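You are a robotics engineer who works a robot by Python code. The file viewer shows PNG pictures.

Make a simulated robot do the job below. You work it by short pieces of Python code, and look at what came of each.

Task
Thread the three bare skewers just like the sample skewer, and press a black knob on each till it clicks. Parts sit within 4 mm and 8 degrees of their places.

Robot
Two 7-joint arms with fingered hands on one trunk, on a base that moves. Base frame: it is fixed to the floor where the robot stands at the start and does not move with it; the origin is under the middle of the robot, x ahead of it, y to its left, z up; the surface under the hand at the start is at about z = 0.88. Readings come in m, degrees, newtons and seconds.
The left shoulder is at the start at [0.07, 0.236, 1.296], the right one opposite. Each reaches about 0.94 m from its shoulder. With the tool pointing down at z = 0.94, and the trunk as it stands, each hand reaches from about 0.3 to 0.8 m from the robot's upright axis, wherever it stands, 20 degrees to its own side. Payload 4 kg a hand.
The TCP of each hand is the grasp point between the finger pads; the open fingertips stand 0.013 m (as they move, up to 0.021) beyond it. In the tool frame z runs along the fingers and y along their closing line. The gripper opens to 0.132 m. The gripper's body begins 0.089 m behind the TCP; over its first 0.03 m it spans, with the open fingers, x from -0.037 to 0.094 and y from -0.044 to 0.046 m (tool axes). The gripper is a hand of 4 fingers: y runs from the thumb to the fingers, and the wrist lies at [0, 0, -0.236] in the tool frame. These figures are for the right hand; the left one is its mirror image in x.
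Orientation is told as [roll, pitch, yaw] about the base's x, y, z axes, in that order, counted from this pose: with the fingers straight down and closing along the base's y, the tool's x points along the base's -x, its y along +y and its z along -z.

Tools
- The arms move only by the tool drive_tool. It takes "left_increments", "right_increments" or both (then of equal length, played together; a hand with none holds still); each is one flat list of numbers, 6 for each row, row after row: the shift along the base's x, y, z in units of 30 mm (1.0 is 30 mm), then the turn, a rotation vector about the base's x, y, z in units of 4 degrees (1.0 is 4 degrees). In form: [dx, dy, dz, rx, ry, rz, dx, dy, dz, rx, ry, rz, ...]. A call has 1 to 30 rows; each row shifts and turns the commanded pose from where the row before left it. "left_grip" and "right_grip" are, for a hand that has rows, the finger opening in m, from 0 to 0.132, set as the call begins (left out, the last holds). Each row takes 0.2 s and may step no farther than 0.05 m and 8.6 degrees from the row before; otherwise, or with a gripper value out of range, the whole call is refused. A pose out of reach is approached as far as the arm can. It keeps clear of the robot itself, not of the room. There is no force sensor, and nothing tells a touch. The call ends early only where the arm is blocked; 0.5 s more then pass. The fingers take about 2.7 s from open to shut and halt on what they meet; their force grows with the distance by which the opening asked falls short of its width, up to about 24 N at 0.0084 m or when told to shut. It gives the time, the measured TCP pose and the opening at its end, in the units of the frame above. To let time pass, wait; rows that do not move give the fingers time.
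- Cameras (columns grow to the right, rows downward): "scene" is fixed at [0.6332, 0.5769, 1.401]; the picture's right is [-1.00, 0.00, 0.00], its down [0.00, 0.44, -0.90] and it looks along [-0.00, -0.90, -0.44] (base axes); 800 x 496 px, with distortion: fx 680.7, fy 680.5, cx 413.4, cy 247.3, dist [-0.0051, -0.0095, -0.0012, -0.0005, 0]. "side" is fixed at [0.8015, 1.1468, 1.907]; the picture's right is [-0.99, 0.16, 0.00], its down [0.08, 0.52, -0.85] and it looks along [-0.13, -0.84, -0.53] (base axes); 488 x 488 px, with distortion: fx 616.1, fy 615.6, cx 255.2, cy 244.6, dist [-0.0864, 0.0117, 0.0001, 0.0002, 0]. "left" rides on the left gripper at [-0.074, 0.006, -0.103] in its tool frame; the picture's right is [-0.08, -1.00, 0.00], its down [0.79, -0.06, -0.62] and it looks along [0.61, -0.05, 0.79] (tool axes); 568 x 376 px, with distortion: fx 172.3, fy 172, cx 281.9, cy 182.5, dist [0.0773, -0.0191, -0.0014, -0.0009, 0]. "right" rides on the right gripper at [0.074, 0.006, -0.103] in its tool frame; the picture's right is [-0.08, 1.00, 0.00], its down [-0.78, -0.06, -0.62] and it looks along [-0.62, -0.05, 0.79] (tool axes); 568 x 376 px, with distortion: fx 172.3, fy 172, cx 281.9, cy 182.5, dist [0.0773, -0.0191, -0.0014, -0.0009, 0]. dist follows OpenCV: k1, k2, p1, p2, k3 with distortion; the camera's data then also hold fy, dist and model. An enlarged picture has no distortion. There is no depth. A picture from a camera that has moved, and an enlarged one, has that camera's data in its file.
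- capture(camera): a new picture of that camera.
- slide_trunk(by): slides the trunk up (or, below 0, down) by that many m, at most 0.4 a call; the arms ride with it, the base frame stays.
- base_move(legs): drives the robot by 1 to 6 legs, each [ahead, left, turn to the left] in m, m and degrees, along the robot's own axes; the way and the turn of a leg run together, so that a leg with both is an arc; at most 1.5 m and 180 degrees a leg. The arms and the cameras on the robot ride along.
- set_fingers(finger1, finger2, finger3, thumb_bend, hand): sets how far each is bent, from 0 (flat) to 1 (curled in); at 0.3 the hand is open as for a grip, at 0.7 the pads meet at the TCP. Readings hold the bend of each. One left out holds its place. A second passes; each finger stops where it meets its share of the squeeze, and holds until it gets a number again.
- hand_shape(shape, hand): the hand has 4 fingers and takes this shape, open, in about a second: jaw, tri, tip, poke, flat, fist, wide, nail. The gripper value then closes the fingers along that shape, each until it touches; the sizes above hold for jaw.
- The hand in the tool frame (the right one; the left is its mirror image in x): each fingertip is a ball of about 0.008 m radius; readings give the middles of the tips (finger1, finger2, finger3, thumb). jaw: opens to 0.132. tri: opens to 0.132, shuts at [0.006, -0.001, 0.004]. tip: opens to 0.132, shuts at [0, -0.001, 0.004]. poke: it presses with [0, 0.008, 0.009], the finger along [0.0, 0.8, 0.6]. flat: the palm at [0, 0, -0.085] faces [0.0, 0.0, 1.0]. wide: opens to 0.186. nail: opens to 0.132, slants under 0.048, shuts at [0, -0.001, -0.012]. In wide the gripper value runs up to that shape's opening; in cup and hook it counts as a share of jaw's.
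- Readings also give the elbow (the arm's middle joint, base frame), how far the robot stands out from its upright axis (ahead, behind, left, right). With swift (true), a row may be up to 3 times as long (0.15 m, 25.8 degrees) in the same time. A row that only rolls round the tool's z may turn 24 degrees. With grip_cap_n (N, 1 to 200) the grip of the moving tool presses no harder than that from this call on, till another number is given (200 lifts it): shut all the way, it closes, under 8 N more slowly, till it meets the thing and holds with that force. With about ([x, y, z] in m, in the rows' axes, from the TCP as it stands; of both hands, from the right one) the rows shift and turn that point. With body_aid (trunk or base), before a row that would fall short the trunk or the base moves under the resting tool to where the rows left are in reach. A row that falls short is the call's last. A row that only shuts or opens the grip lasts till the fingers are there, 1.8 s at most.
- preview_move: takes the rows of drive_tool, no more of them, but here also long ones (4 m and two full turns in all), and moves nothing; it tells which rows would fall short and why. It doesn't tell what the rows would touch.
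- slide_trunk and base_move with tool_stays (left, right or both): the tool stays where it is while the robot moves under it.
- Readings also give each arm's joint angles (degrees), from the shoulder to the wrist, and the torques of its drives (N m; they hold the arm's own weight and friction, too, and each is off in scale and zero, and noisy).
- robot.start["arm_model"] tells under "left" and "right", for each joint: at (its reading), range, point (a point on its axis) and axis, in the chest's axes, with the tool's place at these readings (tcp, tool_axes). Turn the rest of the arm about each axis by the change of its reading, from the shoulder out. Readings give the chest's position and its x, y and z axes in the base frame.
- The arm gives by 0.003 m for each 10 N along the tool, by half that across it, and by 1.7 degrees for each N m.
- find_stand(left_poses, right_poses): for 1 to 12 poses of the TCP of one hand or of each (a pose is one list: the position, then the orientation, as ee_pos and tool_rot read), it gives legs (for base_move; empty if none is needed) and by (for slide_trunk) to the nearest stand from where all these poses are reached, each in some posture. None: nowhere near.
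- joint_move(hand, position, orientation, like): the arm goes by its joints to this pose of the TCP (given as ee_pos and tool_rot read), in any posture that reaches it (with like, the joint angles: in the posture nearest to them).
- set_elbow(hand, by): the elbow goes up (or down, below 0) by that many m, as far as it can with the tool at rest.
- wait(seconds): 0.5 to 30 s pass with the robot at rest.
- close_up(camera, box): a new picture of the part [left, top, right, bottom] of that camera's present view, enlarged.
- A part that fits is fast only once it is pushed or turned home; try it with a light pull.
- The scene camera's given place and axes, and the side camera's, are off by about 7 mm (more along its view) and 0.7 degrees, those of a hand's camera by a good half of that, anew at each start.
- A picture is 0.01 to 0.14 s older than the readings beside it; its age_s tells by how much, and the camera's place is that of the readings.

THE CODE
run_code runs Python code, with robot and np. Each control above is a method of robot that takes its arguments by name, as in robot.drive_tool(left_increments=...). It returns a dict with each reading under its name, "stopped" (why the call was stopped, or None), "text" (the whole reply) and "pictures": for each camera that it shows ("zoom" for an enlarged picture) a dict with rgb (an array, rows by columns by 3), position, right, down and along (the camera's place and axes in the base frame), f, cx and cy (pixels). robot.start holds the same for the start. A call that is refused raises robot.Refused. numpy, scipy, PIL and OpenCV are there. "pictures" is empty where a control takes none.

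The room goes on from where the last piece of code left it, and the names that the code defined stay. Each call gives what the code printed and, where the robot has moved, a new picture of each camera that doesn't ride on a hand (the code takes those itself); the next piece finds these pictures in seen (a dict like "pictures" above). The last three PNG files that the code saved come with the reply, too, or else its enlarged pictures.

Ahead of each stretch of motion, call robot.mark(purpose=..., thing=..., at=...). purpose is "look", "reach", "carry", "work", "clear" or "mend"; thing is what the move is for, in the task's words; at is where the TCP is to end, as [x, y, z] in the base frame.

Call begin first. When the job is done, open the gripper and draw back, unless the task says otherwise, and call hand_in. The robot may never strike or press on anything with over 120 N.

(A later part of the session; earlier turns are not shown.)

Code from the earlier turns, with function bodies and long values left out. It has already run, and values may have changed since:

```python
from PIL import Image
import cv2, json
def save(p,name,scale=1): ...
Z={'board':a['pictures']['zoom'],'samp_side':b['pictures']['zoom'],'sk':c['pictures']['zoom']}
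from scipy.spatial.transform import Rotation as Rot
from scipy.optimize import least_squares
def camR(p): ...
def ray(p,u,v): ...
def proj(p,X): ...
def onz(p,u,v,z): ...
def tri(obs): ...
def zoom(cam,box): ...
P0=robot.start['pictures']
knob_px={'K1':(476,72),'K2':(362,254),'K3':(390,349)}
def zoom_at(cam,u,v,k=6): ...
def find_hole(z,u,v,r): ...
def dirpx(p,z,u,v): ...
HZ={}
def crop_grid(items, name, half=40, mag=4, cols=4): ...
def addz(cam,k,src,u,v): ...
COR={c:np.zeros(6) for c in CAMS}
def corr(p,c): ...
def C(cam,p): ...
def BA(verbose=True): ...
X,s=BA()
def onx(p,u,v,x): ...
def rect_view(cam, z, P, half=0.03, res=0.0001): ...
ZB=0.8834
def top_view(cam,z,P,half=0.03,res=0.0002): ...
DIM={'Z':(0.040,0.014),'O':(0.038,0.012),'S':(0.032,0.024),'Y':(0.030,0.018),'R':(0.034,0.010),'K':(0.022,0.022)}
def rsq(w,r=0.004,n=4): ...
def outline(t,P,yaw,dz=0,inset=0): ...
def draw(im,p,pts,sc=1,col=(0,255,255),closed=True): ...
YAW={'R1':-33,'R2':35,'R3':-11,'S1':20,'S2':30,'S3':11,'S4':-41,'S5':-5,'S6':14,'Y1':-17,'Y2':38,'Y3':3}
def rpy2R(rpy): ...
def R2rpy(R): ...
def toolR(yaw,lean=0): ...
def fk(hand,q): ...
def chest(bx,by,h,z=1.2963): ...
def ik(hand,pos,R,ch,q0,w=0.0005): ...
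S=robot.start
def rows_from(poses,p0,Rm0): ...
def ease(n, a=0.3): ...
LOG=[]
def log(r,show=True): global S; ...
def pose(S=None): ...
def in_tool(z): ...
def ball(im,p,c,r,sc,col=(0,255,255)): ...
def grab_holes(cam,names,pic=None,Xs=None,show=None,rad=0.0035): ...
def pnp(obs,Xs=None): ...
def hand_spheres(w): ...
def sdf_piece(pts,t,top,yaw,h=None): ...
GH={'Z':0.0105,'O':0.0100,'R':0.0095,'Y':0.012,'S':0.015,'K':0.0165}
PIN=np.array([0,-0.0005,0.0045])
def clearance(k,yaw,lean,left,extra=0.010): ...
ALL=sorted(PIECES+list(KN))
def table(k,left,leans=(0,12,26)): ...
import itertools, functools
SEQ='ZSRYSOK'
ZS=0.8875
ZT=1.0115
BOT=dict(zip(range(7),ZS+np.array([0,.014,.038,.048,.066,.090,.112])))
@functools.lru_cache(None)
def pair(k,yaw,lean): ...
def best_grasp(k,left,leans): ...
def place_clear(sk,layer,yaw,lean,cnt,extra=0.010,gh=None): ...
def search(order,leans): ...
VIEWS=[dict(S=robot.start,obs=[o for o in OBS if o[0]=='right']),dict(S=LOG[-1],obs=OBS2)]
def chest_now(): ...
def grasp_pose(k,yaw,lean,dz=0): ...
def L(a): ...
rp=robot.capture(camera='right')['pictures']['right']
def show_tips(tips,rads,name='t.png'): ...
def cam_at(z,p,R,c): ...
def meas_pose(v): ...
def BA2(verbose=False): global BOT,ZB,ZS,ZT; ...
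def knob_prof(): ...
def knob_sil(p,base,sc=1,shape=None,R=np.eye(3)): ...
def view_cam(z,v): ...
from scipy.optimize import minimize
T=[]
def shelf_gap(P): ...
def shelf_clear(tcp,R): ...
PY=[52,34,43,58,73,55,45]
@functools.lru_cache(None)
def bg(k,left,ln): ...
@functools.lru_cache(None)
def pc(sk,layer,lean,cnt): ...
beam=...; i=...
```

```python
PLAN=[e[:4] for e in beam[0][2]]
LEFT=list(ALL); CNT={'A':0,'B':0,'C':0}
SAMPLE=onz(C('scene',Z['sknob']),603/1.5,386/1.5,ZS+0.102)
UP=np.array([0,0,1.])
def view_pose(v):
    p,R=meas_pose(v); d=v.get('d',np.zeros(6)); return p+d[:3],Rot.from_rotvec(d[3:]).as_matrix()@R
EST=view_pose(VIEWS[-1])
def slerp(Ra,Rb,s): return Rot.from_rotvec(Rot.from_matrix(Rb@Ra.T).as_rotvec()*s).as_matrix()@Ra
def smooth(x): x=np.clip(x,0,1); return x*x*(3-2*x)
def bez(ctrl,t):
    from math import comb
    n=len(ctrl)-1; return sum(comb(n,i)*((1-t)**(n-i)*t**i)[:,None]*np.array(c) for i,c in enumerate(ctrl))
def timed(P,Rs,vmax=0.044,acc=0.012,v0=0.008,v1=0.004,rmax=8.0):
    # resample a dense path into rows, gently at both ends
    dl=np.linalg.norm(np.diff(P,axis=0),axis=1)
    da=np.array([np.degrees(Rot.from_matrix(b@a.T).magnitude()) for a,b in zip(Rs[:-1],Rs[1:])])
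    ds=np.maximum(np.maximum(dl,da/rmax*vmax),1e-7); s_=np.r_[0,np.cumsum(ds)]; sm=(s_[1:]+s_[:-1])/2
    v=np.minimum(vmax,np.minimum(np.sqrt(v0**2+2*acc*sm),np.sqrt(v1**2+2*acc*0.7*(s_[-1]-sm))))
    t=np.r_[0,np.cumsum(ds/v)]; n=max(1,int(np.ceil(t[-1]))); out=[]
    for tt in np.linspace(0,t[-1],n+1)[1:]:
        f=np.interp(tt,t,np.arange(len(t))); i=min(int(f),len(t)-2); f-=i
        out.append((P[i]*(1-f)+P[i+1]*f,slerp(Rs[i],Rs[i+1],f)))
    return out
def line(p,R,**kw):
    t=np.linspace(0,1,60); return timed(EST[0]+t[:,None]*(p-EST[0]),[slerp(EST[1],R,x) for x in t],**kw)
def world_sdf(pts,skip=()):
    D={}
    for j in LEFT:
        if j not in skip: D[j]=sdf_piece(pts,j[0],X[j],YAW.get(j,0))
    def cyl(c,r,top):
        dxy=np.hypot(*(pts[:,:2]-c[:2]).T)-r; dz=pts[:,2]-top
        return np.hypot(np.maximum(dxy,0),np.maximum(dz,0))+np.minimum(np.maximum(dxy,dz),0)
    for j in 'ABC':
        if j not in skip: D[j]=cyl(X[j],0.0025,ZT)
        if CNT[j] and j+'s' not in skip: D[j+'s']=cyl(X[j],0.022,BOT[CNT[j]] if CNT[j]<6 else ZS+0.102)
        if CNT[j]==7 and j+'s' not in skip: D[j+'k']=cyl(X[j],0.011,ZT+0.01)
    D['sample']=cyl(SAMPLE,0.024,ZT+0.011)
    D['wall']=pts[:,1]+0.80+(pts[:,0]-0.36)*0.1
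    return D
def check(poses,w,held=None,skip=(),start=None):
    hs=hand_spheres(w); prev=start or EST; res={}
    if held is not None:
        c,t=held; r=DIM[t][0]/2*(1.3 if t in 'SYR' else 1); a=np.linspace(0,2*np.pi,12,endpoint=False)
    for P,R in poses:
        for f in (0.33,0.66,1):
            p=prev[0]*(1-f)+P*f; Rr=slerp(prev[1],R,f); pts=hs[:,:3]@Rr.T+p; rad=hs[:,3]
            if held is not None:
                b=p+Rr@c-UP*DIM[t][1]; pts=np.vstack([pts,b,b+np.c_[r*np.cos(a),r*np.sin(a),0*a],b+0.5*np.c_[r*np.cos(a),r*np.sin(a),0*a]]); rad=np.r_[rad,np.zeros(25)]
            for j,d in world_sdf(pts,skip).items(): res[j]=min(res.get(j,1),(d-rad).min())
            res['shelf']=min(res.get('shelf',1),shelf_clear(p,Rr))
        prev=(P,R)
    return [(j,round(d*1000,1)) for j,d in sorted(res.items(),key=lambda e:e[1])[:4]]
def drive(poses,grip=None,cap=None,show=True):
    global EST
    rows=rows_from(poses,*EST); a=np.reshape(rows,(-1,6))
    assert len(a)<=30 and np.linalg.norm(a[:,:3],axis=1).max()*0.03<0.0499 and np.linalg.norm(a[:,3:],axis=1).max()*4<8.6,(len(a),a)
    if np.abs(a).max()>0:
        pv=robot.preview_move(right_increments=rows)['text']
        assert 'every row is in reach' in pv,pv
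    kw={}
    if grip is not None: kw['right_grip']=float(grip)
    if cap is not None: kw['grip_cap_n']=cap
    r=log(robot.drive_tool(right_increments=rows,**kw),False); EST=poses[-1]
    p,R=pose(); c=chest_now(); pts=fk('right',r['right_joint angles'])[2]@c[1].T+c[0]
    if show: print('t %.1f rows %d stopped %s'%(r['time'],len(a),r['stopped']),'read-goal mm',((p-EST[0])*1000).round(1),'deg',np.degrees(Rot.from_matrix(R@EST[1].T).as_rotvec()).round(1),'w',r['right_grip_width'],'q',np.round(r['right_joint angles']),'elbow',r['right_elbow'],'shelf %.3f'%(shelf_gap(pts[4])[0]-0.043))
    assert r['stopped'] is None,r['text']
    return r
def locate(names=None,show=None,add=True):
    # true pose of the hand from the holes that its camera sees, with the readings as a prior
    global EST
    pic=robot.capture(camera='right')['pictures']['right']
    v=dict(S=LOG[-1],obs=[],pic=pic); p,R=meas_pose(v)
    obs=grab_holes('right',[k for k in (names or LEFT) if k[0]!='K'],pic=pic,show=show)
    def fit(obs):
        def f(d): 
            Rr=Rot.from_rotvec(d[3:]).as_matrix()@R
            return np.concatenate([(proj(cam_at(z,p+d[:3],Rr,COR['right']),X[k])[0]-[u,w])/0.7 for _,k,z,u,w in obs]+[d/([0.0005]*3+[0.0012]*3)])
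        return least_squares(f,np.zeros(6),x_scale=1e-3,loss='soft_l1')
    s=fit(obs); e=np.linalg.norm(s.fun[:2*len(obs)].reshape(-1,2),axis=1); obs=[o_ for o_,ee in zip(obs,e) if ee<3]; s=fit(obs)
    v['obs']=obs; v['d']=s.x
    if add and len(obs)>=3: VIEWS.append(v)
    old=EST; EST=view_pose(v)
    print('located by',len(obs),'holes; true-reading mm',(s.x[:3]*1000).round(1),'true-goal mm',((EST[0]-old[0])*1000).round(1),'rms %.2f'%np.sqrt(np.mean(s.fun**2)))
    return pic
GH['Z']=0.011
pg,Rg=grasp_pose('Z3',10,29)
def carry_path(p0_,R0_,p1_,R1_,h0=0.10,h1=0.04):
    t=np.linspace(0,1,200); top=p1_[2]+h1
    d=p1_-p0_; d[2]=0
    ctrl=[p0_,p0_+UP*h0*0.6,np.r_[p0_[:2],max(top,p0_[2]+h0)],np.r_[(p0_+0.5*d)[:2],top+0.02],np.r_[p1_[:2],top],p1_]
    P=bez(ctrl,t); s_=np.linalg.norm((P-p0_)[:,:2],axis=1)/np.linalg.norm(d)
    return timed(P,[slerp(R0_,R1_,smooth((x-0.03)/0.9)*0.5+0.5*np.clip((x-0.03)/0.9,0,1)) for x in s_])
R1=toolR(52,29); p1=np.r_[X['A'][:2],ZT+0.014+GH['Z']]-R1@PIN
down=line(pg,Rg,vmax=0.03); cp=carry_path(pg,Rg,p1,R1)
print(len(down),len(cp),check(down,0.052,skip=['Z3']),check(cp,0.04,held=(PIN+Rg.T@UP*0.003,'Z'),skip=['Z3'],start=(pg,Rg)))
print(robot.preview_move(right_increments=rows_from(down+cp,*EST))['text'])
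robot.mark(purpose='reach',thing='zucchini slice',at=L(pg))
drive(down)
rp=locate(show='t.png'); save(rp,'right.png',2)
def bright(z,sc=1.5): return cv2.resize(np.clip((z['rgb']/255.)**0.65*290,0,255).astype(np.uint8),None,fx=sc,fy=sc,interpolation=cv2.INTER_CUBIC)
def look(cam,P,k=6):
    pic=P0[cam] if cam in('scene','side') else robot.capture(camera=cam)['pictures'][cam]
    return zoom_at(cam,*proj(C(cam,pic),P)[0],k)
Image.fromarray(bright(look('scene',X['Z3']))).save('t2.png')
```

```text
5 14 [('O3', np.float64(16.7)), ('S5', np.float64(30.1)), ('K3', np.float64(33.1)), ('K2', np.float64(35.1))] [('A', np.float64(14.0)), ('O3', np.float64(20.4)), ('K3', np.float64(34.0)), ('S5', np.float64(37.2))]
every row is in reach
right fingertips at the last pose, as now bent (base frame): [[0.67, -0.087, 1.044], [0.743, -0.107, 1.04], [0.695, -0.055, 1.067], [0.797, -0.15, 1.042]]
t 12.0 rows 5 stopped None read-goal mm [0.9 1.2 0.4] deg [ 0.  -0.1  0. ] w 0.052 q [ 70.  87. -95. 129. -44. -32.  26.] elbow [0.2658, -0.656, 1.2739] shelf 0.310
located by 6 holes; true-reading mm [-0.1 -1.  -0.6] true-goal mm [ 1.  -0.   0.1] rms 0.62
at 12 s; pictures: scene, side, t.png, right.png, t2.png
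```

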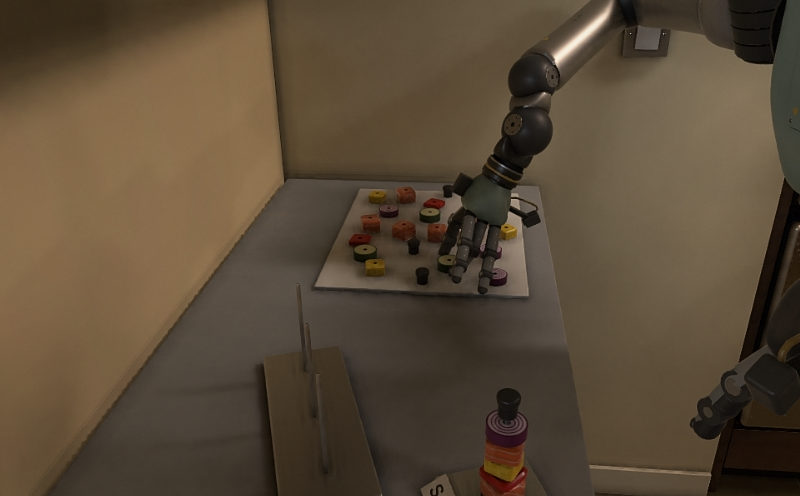

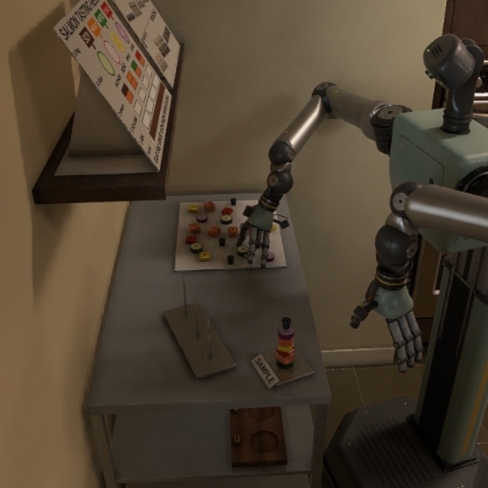

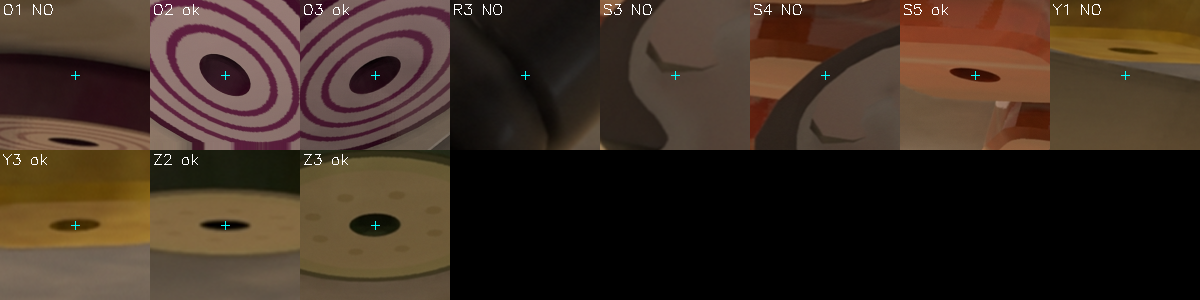

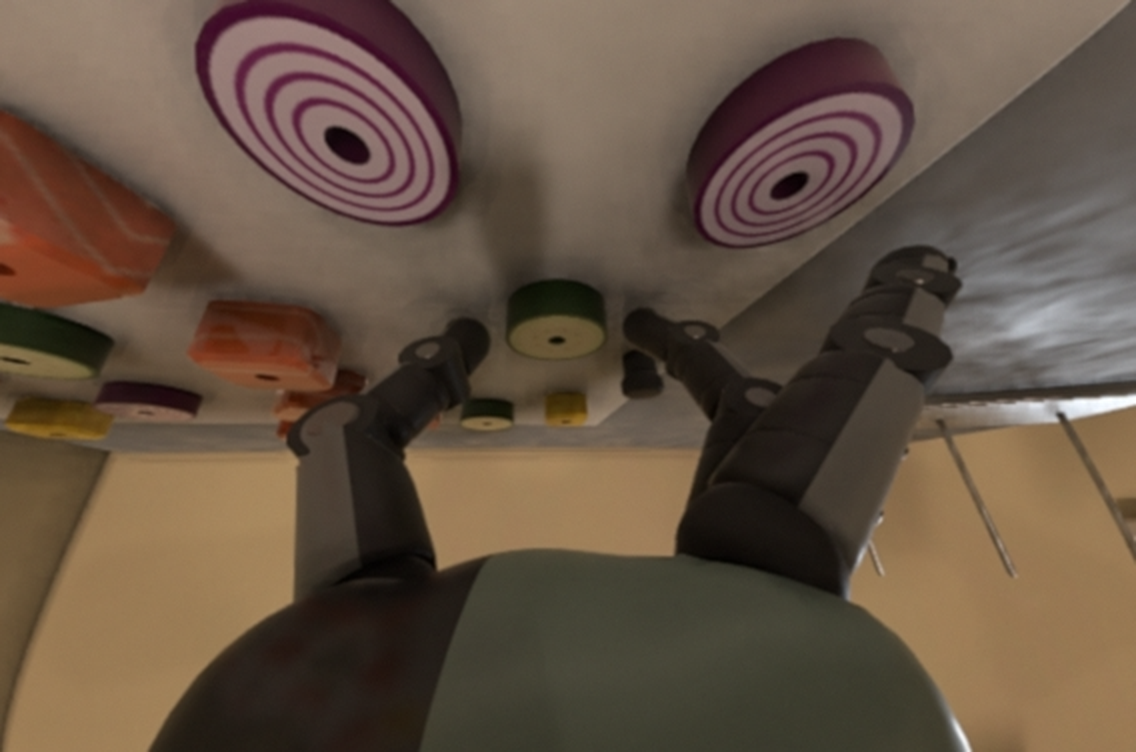

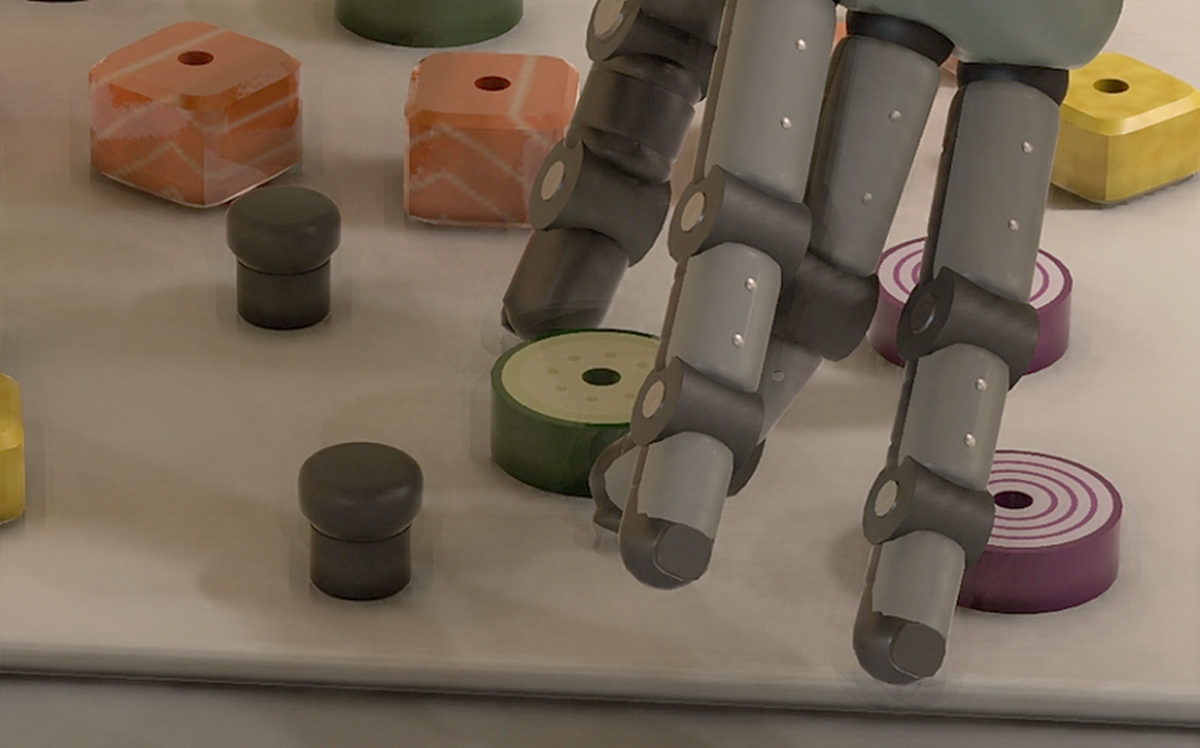

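```python
r=drive([EST],grip=0.0,cap=8); print(r['right_fingertips'])
rp=locate([k for k in LEFT if k!='Z3'],add=False)
def hole_in_hand(guess,show=None):
    # pixel of the held piece's hole; guess is in the tool frame
    pic=robot.capture(camera='right')['pictures']['right']
    z=zoom_at('right',*proj(in_tool(pic),guess)[0]); pz=in_tool(z); u,v=proj(pz,guess)[0]
    h=find_hole(z,u,v,29)
    return z,h
k='Z3'; c0=EST[1].T@(X[k]-EST[0]); z,h=hole_in_hand(c0); print(c0,h,proj(in_tool(z),c0))
Image.fromarray(bright(z,2)).save('t.png')
Image.fromarray(bright(look('scene',X['Z3']))).save('t2.png')
```

```text
t 12.7 rows 1 stopped None read-goal mm [-0.5  0.8  0.6] deg [-0.1 -0.  -0. ] w 0.041 q [ 70.  87. -95. 129. -44. -32.  26.] elbow [0.2647, -0.6552, 1.2742] shelf 0.310
[[0.0226, 0.1028, -0.0132], [0.0002, 0.0271, 0.0044], [-0.0235, 0.1028, -0.013], [0.0002, -0.031, 0.0029]]
located by 5 holes; true-reading mm [-0.2 -0.8 -0.5] true-goal mm [-0.5 -0.2  0.3] rms 0.61
[-0.00094907 -0.00021462  0.00195088] (np.float64(273.16761904761904), np.float64(188.61523809523808), np.int32(55), np.int32(24)) [[283.80884536 188.0862581 ]]
at 13 s; pictures: scene, side, t.png, t2.png
```

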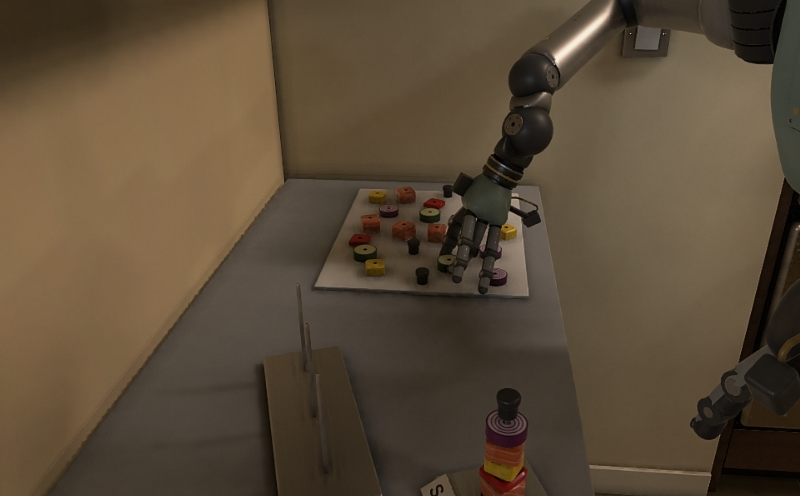

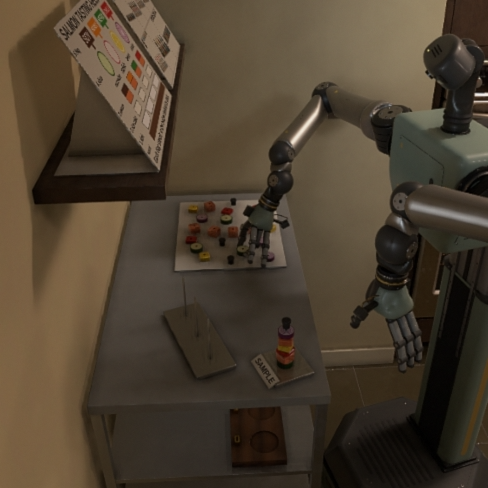

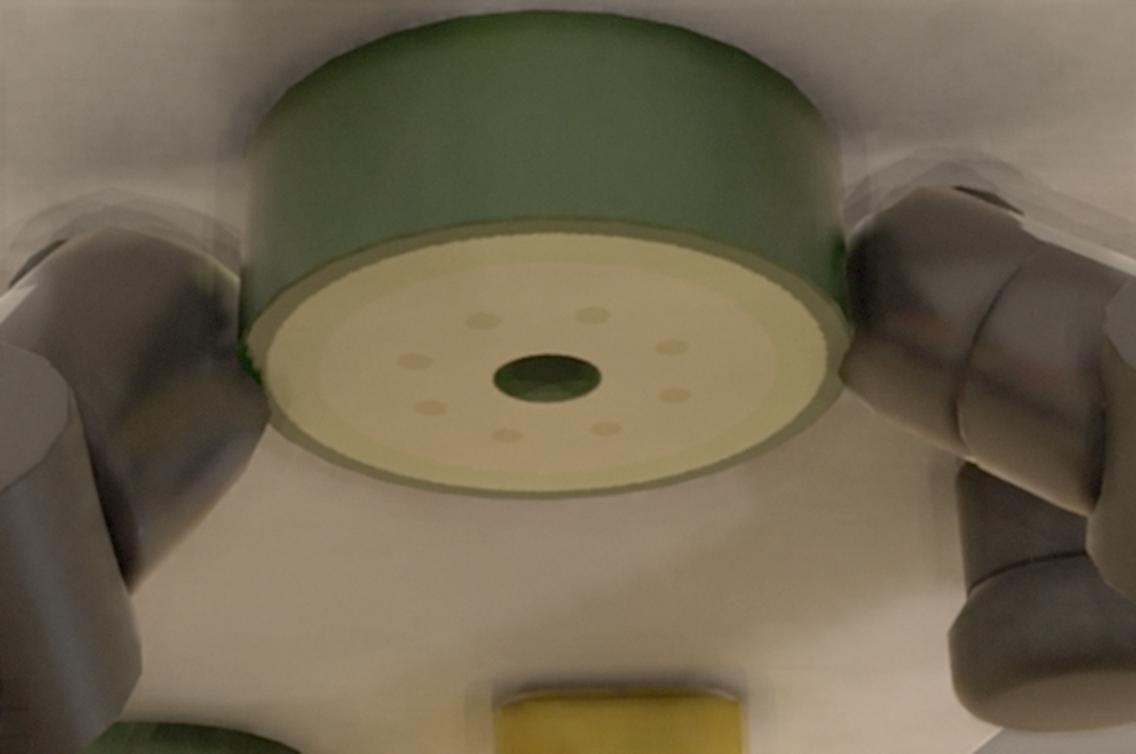

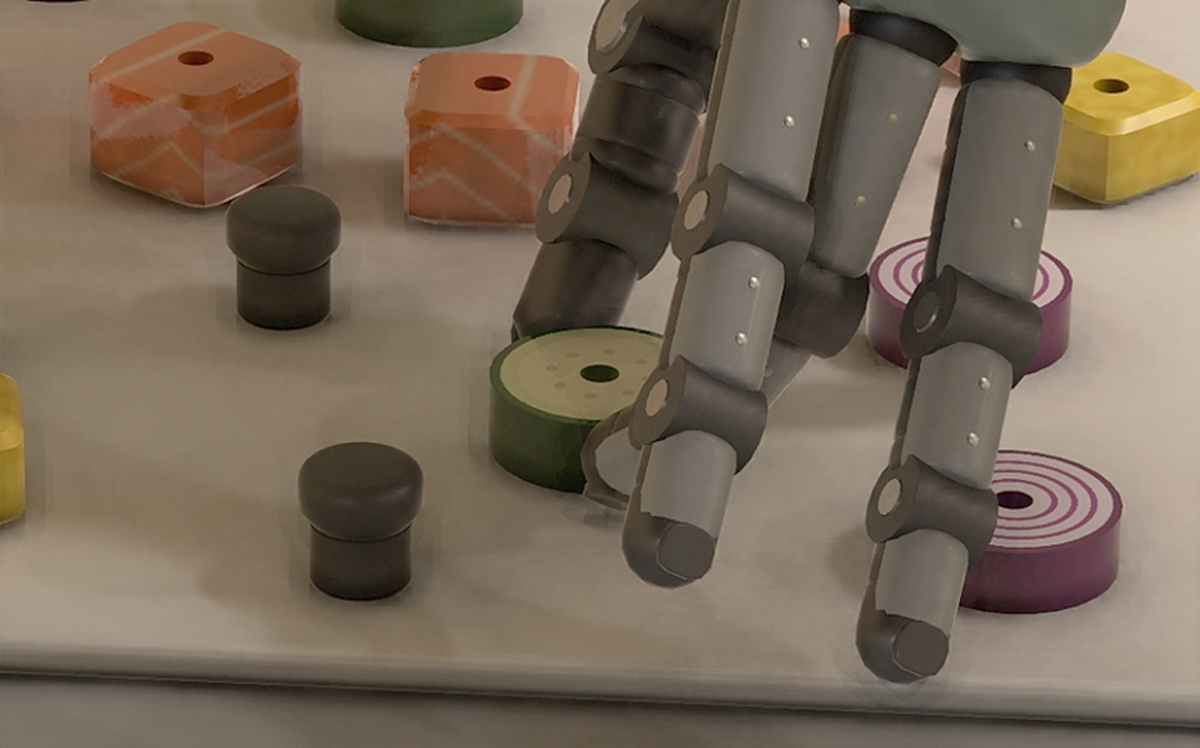

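```python
def inhand_from(z,h,ztop):
    pw=cam_at(z,*EST,COR['right']); P=onz(pw,h[0],h[1],ztop); return EST[1].T@(P-EST[0])
HELD=dict(k='Z3',c=inhand_from(z,h,X['Z3'][2]),up=EST[1].T@UP,z=z,h=h); print(HELD['c'])
LEFT.remove('Z3')
def level_R(yaw,up):
    # hand orientation at this yaw that keeps the held piece's axis upright
    lean=np.degrees(np.arctan2(-up[0],-up[2])); R=toolR(yaw,lean); a=R@up
    return Rot.from_rotvec(np.cross(a,UP)).as_matrix()@R
R1=level_R(52,HELD['up']); print(R2rpy(R1),R2rpy(toolR(52,29)))
p1=np.r_[X['A'][:2],ZT+0.014+DIM['Z'][1]]-R1@HELD['c']
cp=carry_path(*EST,p1,R1); print(check(cp,0.04,held=(HELD['c'],'Z')))
robot.mark(purpose='carry',thing='zucchini slice onto the far skewer',at=L(p1-UP*0.138))
r=drive(cp); print(r['right_fingertips'])
z,h=hole_in_hand(HELD['c']); print(h,HELD['h'],z['cx'],HELD['z']['cx'],z['cy'],HELD['z']['cy'])
rp=robot.capture(camera='right')['pictures']['right']; save(rp,'right.png',2)
zr=look('right',X['A']+UP*0.012,4); Image.fromarray(bright(zr,2)).save('t.png')
zs=look('scene',X['A']+UP*0.012); Image.fromarray(bright(zs)).save('t2.png')
```

```text
[-0.00091618 -0.00160382  0.0019361 ]
[ -0.14473897 -29.07305653  52.07033232] [-3.18055468e-15 -2.90000000e+01  5.20000000e+01]
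[('A', np.float64(14.0)), ('O3', np.float64(20.5)), ('K3', np.float64(33.7)), ('S5', np.float64(37.2))]
t 16.9 rows 14 stopped None read-goal mm [0.4 0.8 0.8] deg [ 0.5 -0.  -0.2] w 0.0342 q [ 89.  37. -83.  85. -67.  -3.   3.] elbow [0.4882, -0.4643, 1.2923] shelf 0.061
[[0.023, 0.0879, -0.0013], [-0.0003, 0.0229, 0.0053], [-0.0235, 0.0881, -0.0003], [0.0001, -0.0278, 0.0026]]
(np.float64(283.9549461312439), np.float64(188.68658178256612), np.int32(55), np.int32(24)) (np.float64(273.16761904761904), np.float64(188.61523809523808), np.int32(55), np.int32(24)) 315.6 303.8 263.0 263.0
at 17 s; pictures: scene, side, right.png, t.png, t2.png
```

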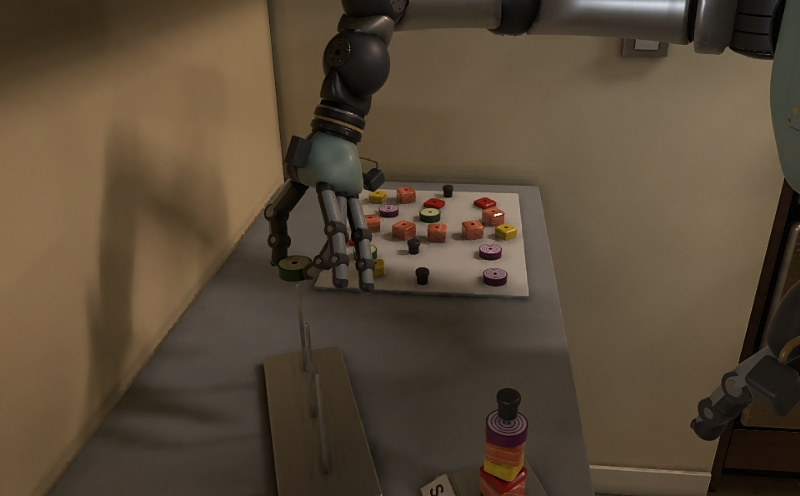

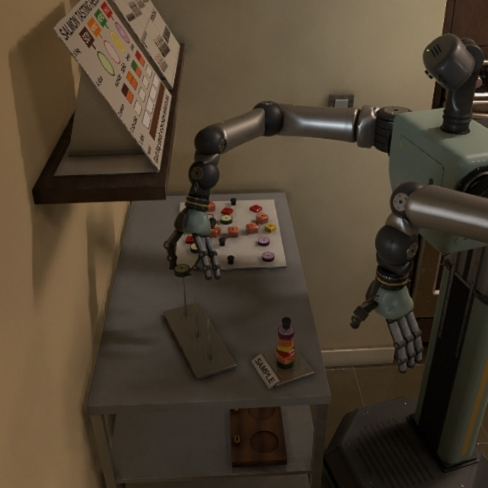

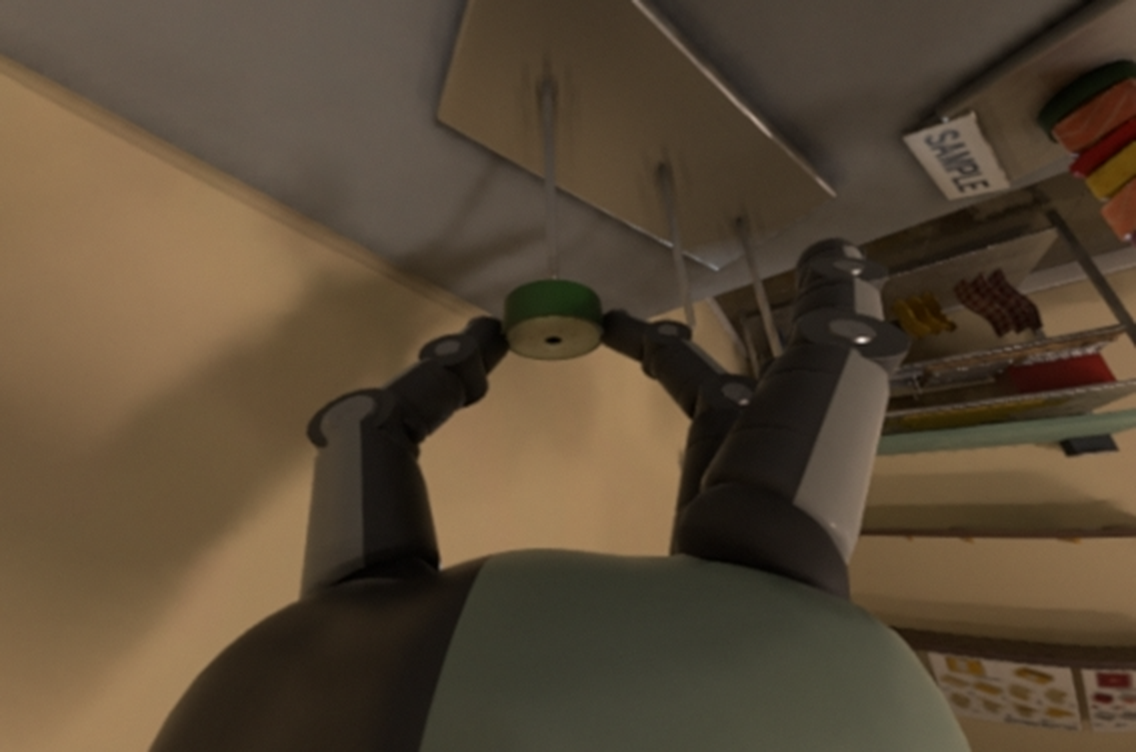

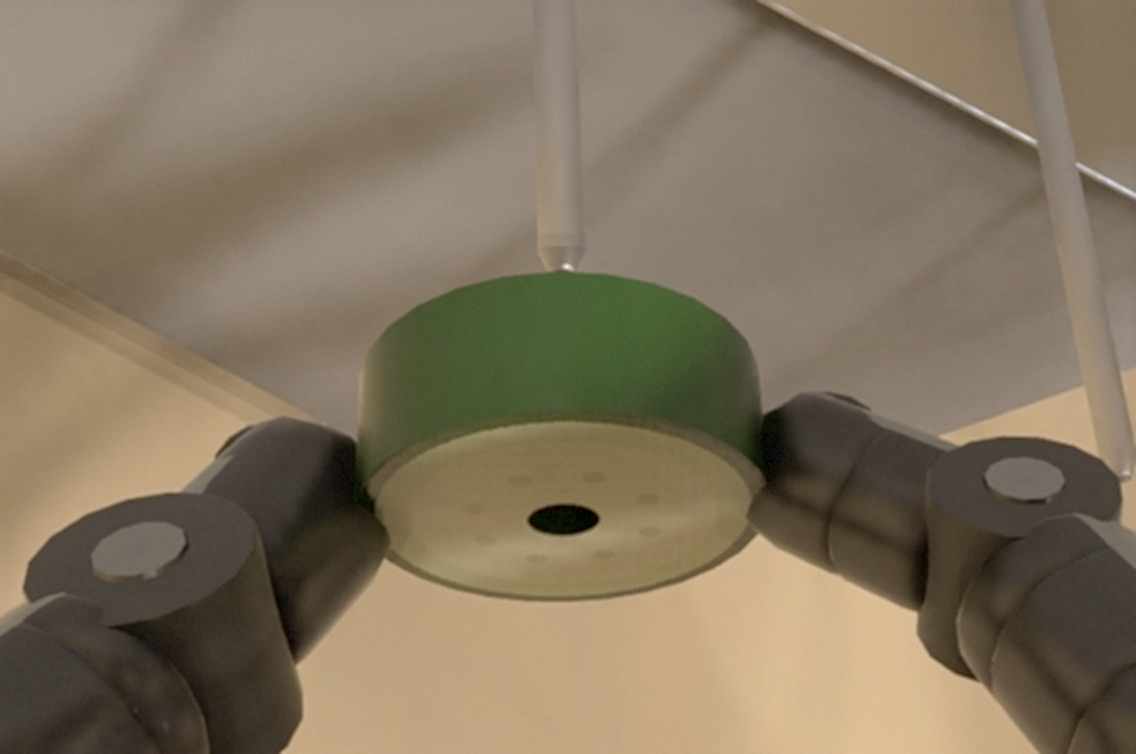

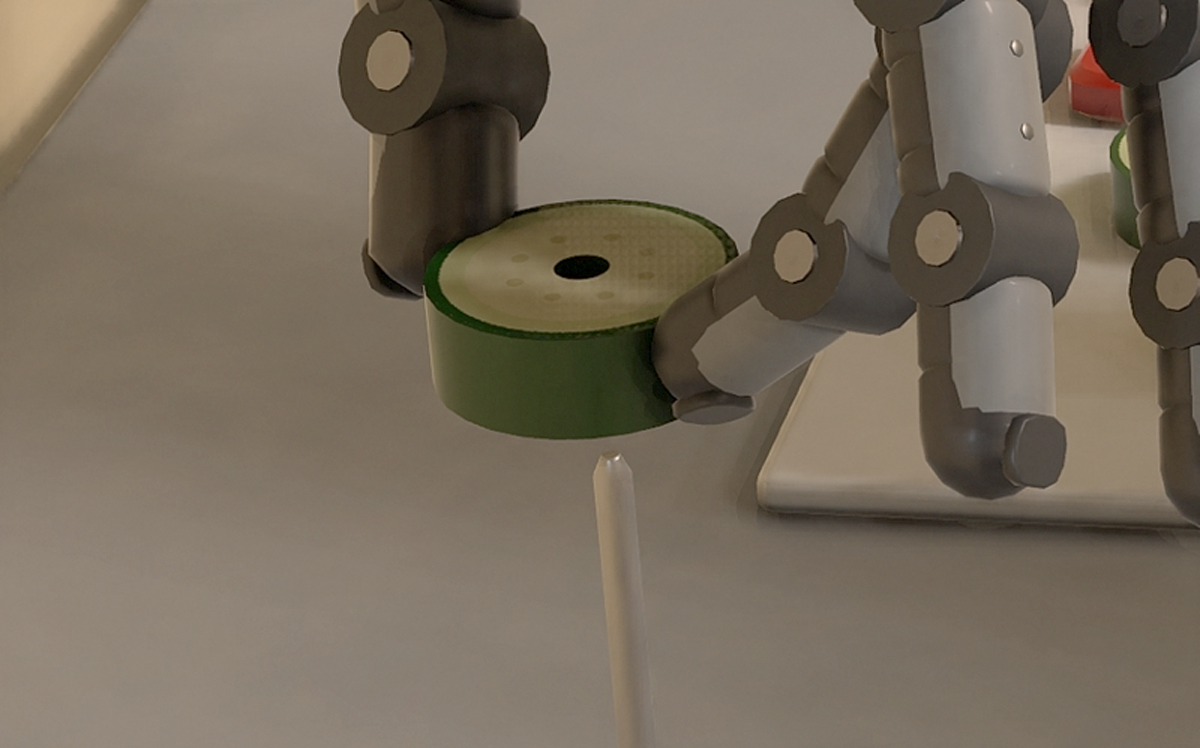

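```python
print(S['right_bend'])
from scipy.ndimage import gaussian_filter1d
def strip(z,p,P,z0,z1,half=0.007,res=0.00005):
    d=P-p['position']; d[2]=0; d/=np.linalg.norm(d); r=np.array([d[1],-d[0],0])
    a=np.arange(-half,half+res/2,res); b=np.linspace(z1,z0,60); A,B=np.meshgrid(a,b)
    pts=np.r_[P[:2],0]+A.reshape(-1,1)*r+B.reshape(-1,1)*UP
    uv=proj(p,pts).reshape(len(b),len(a),2).astype(np.float32)
    H,W=z['rgb'].shape[:2]; ok=(uv[...,0].min(1)>1)&(uv[...,0].max(1)<W-2)&(uv[...,1].min(1)>1)&(uv[...,1].max(1)<H-2)
    return cv2.remap(z['rgb'],uv[...,0],uv[...,1],cv2.INTER_CUBIC),a,r,b,ok
def shaft(sk,z0,z1,T=None,pic=None):
    # a point on the skewer's centre line, as the hand camera sees it
    pic=pic or robot.capture(camera='right')['pictures']['right']
    Pm=np.r_[X[sk][:2],(z0+z1)/2]; pc_=cam_at(pic,*EST,COR['right']); 
    if (Pm-pc_['position'])@pc_['along']<0.03: return None
    u,v=proj(pc_,Pm)[0]
    if not(10<u<558 and 10<v<366): return None
    z=zoom_at('right',u,v); p=cam_at(z,*EST,COR['right'])
    im,a,r,b,ok=strip(z,p,X[sk].copy(),z0,z1)
    if ok.sum()<15: return None
    f=im[ok].astype(float); g=gaussian_filter1d(f,2.5,axis=1,order=1); g=np.median(np.linalg.norm(g,axis=2),0)
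    n=50; sc_=np.sqrt(g[:-2*n]*g[2*n:]); i=np.argmax(sc_)
    def pk(j):
        j=j-4+np.argmax(g[max(j-4,0):j+5]) if j>4 else j; w=np.maximum(g[max(j-3,0):j+4]-0.6*g[j],0); return (a[max(j-3,0):j+4]*w).sum()/w.sum()
    l,rr=pk(i),pk(i+2*n); off=(l+rr)/2; q=sc_[i]/np.median(g)
    good=q>2.5 and abs(rr-l-0.005)<0.0004
    if T is not None:
        c=cv2.resize(np.clip((im/255.)**0.65*290,0,255).astype(np.uint8),(281,150))
        for e in (l,rr): x=int(round((e-a[0])/0.00005)); cv2.line(c,(x,0),(x,25),(0,255,255)); cv2.line(c,(x,125),(x,150),(0,255,255))
        cv2.putText(c,'%s %.2f w%.2f q%.1f %s'%(sk,off*1000,(rr-l)*1000,q,'ok' if good else 'NO'),(4,80),0,0.5,(255,255,255)); T.append(c)
    if not good: return None
    zc=b[ok].mean(); return (sk,z,*proj(p,np.r_[X[sk][:2],zc]+off*r)[0])
def align(sk,use_scene=True,tag='t'):
    global EST
    T=[]; pic=robot.capture(camera='right')['pictures']['right']
    p,R=meas_pose(dict(S=LOG[-1],obs=[],pic=pic)); goal=EST; EST=(p,R)
    SH=[]
    for j in 'ABC':
        lo=(BOT[CNT[j]] if CNT[j] else ZS)+0.012
        hi=ZT-0.007 if j!=sk else ZT-HELD.get('hide',0.007)
        if hi-lo<0.004: continue
        s_=shaft(j,max(lo,hi-0.025),hi,T,pic)
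        if s_: SH.append(s_)
    zh,h=hole_in_hand(HELD['c']); moved=np.array(h[:2])-proj(in_tool(zh),HELD['c'])[0]
    Pw=p+R@HELD['c']; zs=look('scene',Pw-UP*0.01); ps=C('scene',zs); u,v=proj(ps,Pw)[0]; hs_=find_hole(zs,u,v,19) if use_scene else None
    t=np.linspace(0,2*np.pi,24); ew,eh=np.ptp(proj(ps,Pw+0.0035*np.c_[np.cos(t),np.sin(t),0*t]),axis=0)
    if hs_ is not None and not(abs(hs_[2]-ew)<3.5 and abs(hs_[3]-eh)<3.5): print('scene hole rejected',hs_,ew,eh); hs_=None
    def f(x):
        pp=p+x[:3]; Rr=Rot.from_rotvec(x[3:6]).as_matrix()@R; c=HELD['c']+x[6:]
        r=[x[:6]/([0.0006]*3+[0.0012]*3),x[6:]/0.0003,(proj(in_tool(zh),c)[0]-h[:2])/0.7]
        if hs_ is not None: r.append((proj(ps,pp+Rr@c)[0]-hs_[:2])/1.0)
        for j,z,u,v in SH:
            pc_=cam_at(z,pp,Rr,COR['right']); d=ray(pc_,u,v); nrm=np.cross(d,UP); nrm/=np.linalg.norm(nrm)
            r.append([(X[j]-pc_['position'])@nrm/(0.0001 if j==sk else 0.0002)])
        return np.concatenate(r)
    s=least_squares(f,np.zeros(9),x_scale=1e-3)
    EST=(p+s.x[:3],Rot.from_rotvec(s.x[3:6]).as_matrix()@R); HELD['c']=HELD['c']+s.x[6:]
    Pw=EST[0]+EST[1]@HELD['c']; off=Pw-X[sk]
    print('shafts',[x[0] for x in SH],'moved in hand px',moved.round(1),'true-reading',(s.x[:3]*1000).round(2),'true-goal',((EST[0]-goal[0])*1000).round(2),'dc',(s.x[6:]*1000).round(2),'res',s.fun[9:].round(1))
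    print('hole - tip mm',(off*1000).round(2),'tilt',np.degrees(np.arccos(np.clip((EST[1]@HELD['up'])[2],-1,1))).round(2))
    a=bright(zs,1); b=bright(zh,1)
    if hs_ is not None: cv2.drawMarker(a,(int(round(hs_[0])),int(round(hs_[1]))),(0,255,255),cv2.MARKER_CROSS,8,1)
    cv2.drawMarker(b,(int(round(h[0])),int(round(h[1]))),(0,255,255),cv2.MARKER_CROSS,8,1)
    draw(a,ps,np.array([X[sk],X[sk]+UP*0.004]),1,(255,255,0),False)
    im=np.zeros((650,1368,3),np.uint8); im[:499,:800]=a; im[:b.shape[0],800:800+b.shape[1]]=b
    for i,c in enumerate(T): im[500:,i*285:i*285+281]=c
    Image.fromarray(im).save(tag+'.png')
    return off
off=align('A')
```

```text
[0.16, 0.61, 0.16, 0.59]
shafts ['A', 'B', 'C'] moved in hand px [-1.   0.1] true-reading [ 0.47  0.1  -0.63] true-goal [ 1.19  0.6  -0.14] dc [-0.06 -0.12  0.11] res [ 0.2 -0.1  0.  -0.4  0.1 -0.3  0.3]
hole - tip mm [ 1.36  0.61 27.83] tilt 0.41
at 17 s; pictures: t.png
```

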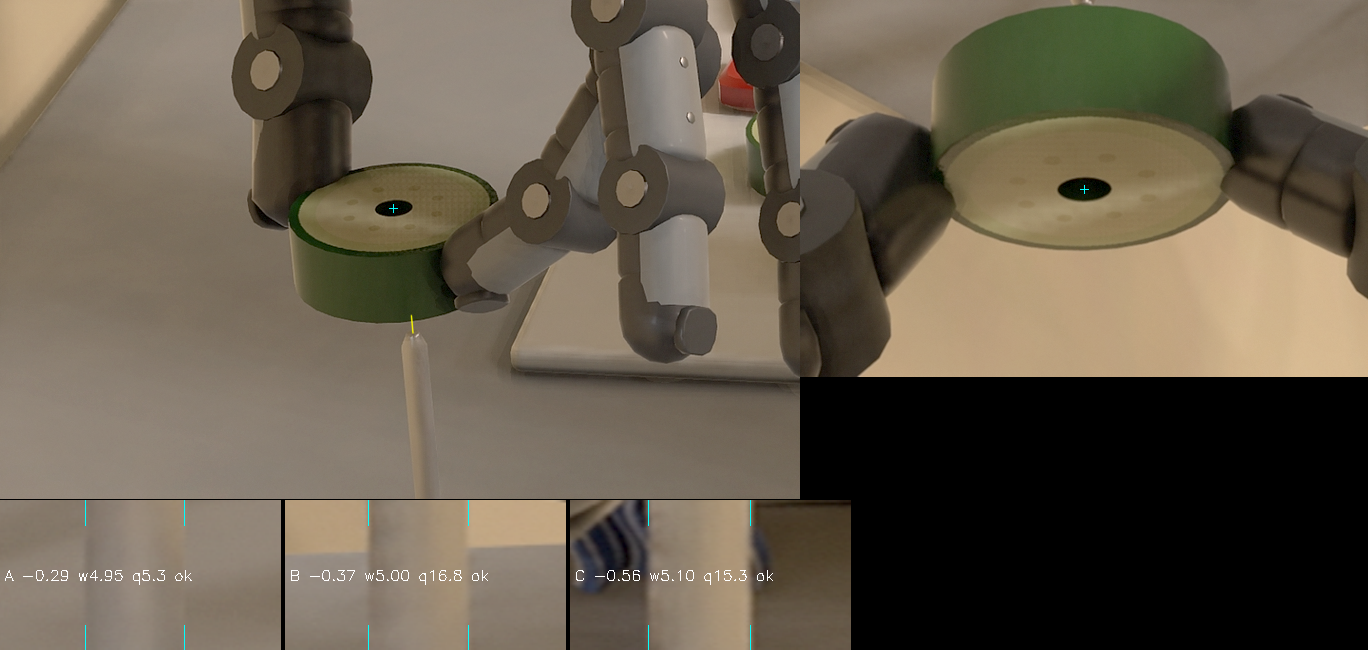

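```python
items=[]
for j in 'ABC':
    z=look('scene',X[j]); items.append((j,z,*proj(C('scene',z),X[j])[0])); print(items[-1][2:])
for j in 'AB':
    z=look('right',X[j]); items.append((j,z,*proj(cam_at(z,*EST,COR['right']),X[j])[0])); print(items[-1][2:])
crop_grid(items,'t.png',half=30,mag=4,cols=5)
```

```text
(np.float64(400.50486393271194), np.float64(248.75845303291905))
(np.float64(401.000611652595), np.float64(249.30221827311306))
(np.float64(401.8848379904193), np.float64(248.52531484148489))
(np.float64(282.9217221027408), np.float64(185.90099796016125))
(np.float64(290.45781755047346), np.float64(186.92980472155892))
at 17 s; pictures: t.png
```

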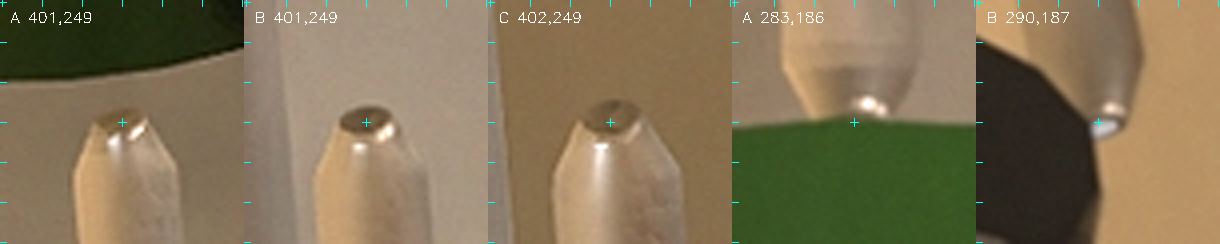

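```python
def on_axis(sk,ztop,R): return np.r_[X[sk][:2],ztop]-R@HELD['c']
def thread_path(sk,zend,yaw0,yaw1=None,slow=0.006,fast=0.028,entry=True):
    # zend: height of the piece's top at the end
    h=DIM[HELD['k'][0]][1]; P=EST[0]+EST[1]@HELD['c']; z=P[2]; out=[]
    R=level_R(yaw0,HELD['up'])
    if entry:
        gap=z-h-ZT
        for zz in (ZT+h+gap*0.62,ZT+h+gap*0.25,ZT+h+0.0005,ZT+h-0.004,ZT+h-0.010):
            if zz>zend+0.001: out.append((on_axis(sk,zz,R),R)); z=zz
    t=np.linspace(0,1,40); Rs=[level_R(yaw0+((yaw1 or yaw0)-yaw0)*smooth(x),HELD['up']) for x in t]
    if z-zend>0.0005: out+=timed(np.array([on_axis(sk,z+(zend-z)*x,Rr) for x,Rr in zip(t,Rs)]),Rs,vmax=fast,acc=0.007,v0=slow,v1=0.002)
    return out
ps_=thread_path('A',ZT-0.004,52); print([round((p+R@HELD['c'])[2]-ZT,4) for p,R in ps_])
drive(ps_)
def peek(tag='t',P=None):
    P=EST[0]+EST[1]@HELD['c'] if P is None else P
    zs=look('scene',P-UP*0.008); zh=zoom_at('right',*proj(in_tool(P0['right']),HELD['c'])[0]); a=bright(zs,1); b=bright(zh,1)
    t=np.linspace(0,2*np.pi,24); e1=np.array([0,1.,0]); e2=np.cross(HELD['up'],e1)
    draw(b,in_tool(zh),HELD['c']+0.0035*(np.cos(t)[:,None]*e1+np.sin(t)[:,None]*e2))
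    im=np.zeros((499,1368,3),np.uint8); im[:499,:800]=a; im[:b.shape[0],800:800+b.shape[1]]=b; Image.fromarray(im).save(tag+'.png')
peek()
```

```text
[np.float64(0.0226), np.float64(0.0175), np.float64(0.0145), np.float64(0.01), np.float64(0.004), np.float64(-0.0011), np.float64(-0.004)]
t 18.7 rows 7 stopped None read-goal mm [ 0.2 -0.7 -1.4] deg [-0.2  0.1 -0.2] w 0.0342 q [ 87.  37. -86.  85. -63.  -4.   2.] elbow [0.4863, -0.4636, 1.2831] shelf 0.080
at 19 s; pictures: scene, side, t.png
```

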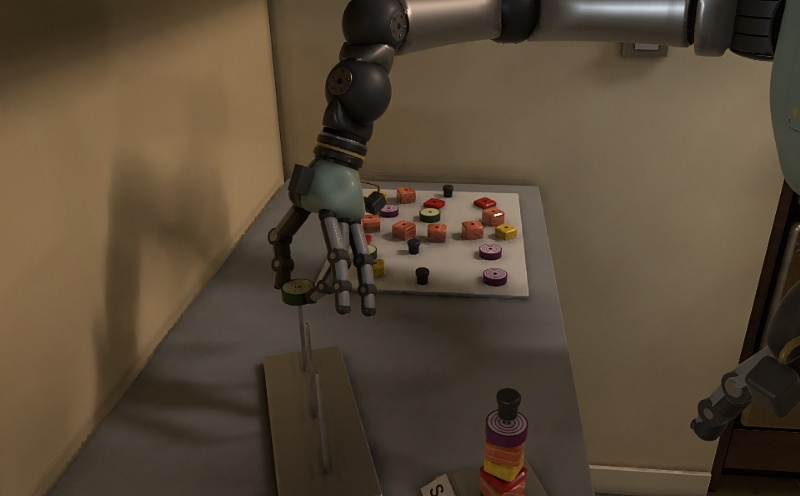

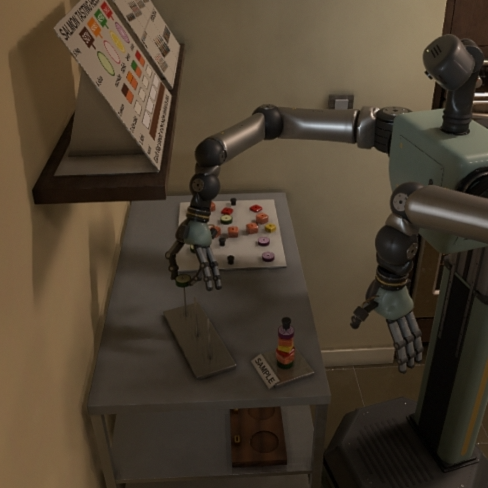

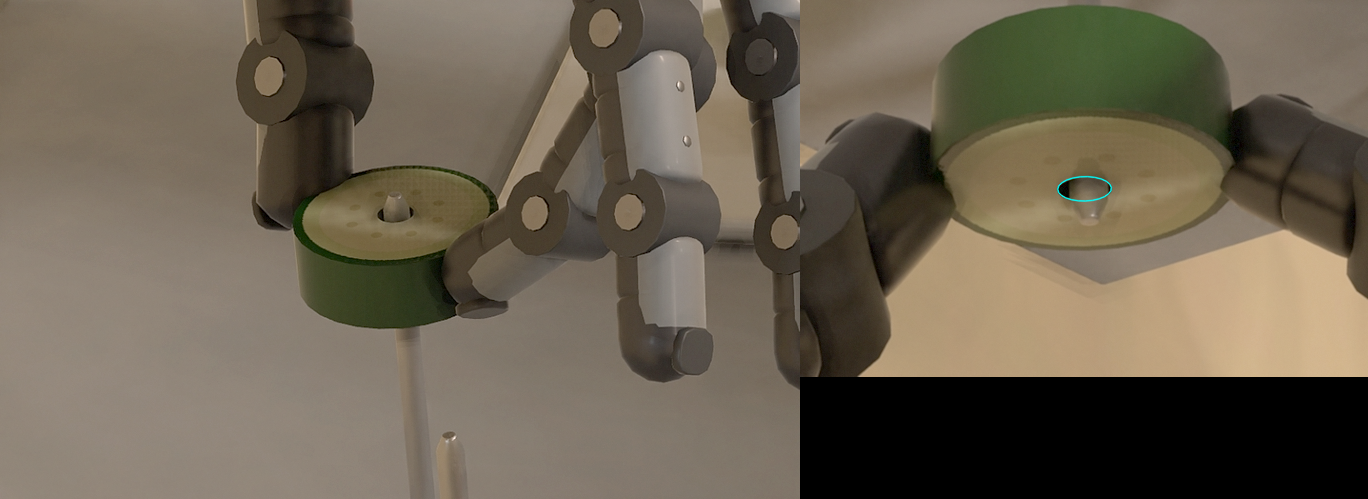

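```python
EST=(EST[0]-0.0005*EST[1][:,1],EST[1])
ps_=thread_path('A',ZS+0.014+0.001,52,entry=False); print(len(ps_))
p,R=ps_[-1]; print('outer tips',[(p+R@np.array(t)).round(4) for t in S['right_fingertips']], check(ps_,0.04))
drive(ps_); peek()
rp=robot.capture(camera='right')['pictures']['right']; save(rp,'right.png',2)
```

```text
8
outer tips [array([ 0.6844, -0.0904,  0.8974]), array([ 0.7501, -0.1119,  0.9031]), array([ 0.7095, -0.0579,  0.9192]), array([ 0.7891, -0.1444,  0.9054])] [('A', np.float64(8.3)), ('B', np.float64(40.8)), ('shelf', 84.8), ('C', np.float64(94.3))]
t 20.6 rows 8 stopped None read-goal mm [-2.2  0.1 -0.1] deg [-0.2  0.2 -0.1] w 0.0342 q [ 78.  36. -89.  80. -52.  -8.  -4.] elbow [0.4818, -0.4577, 1.2276] shelf 0.168
at 21 s; pictures: scene, side, t.png, right.png
```

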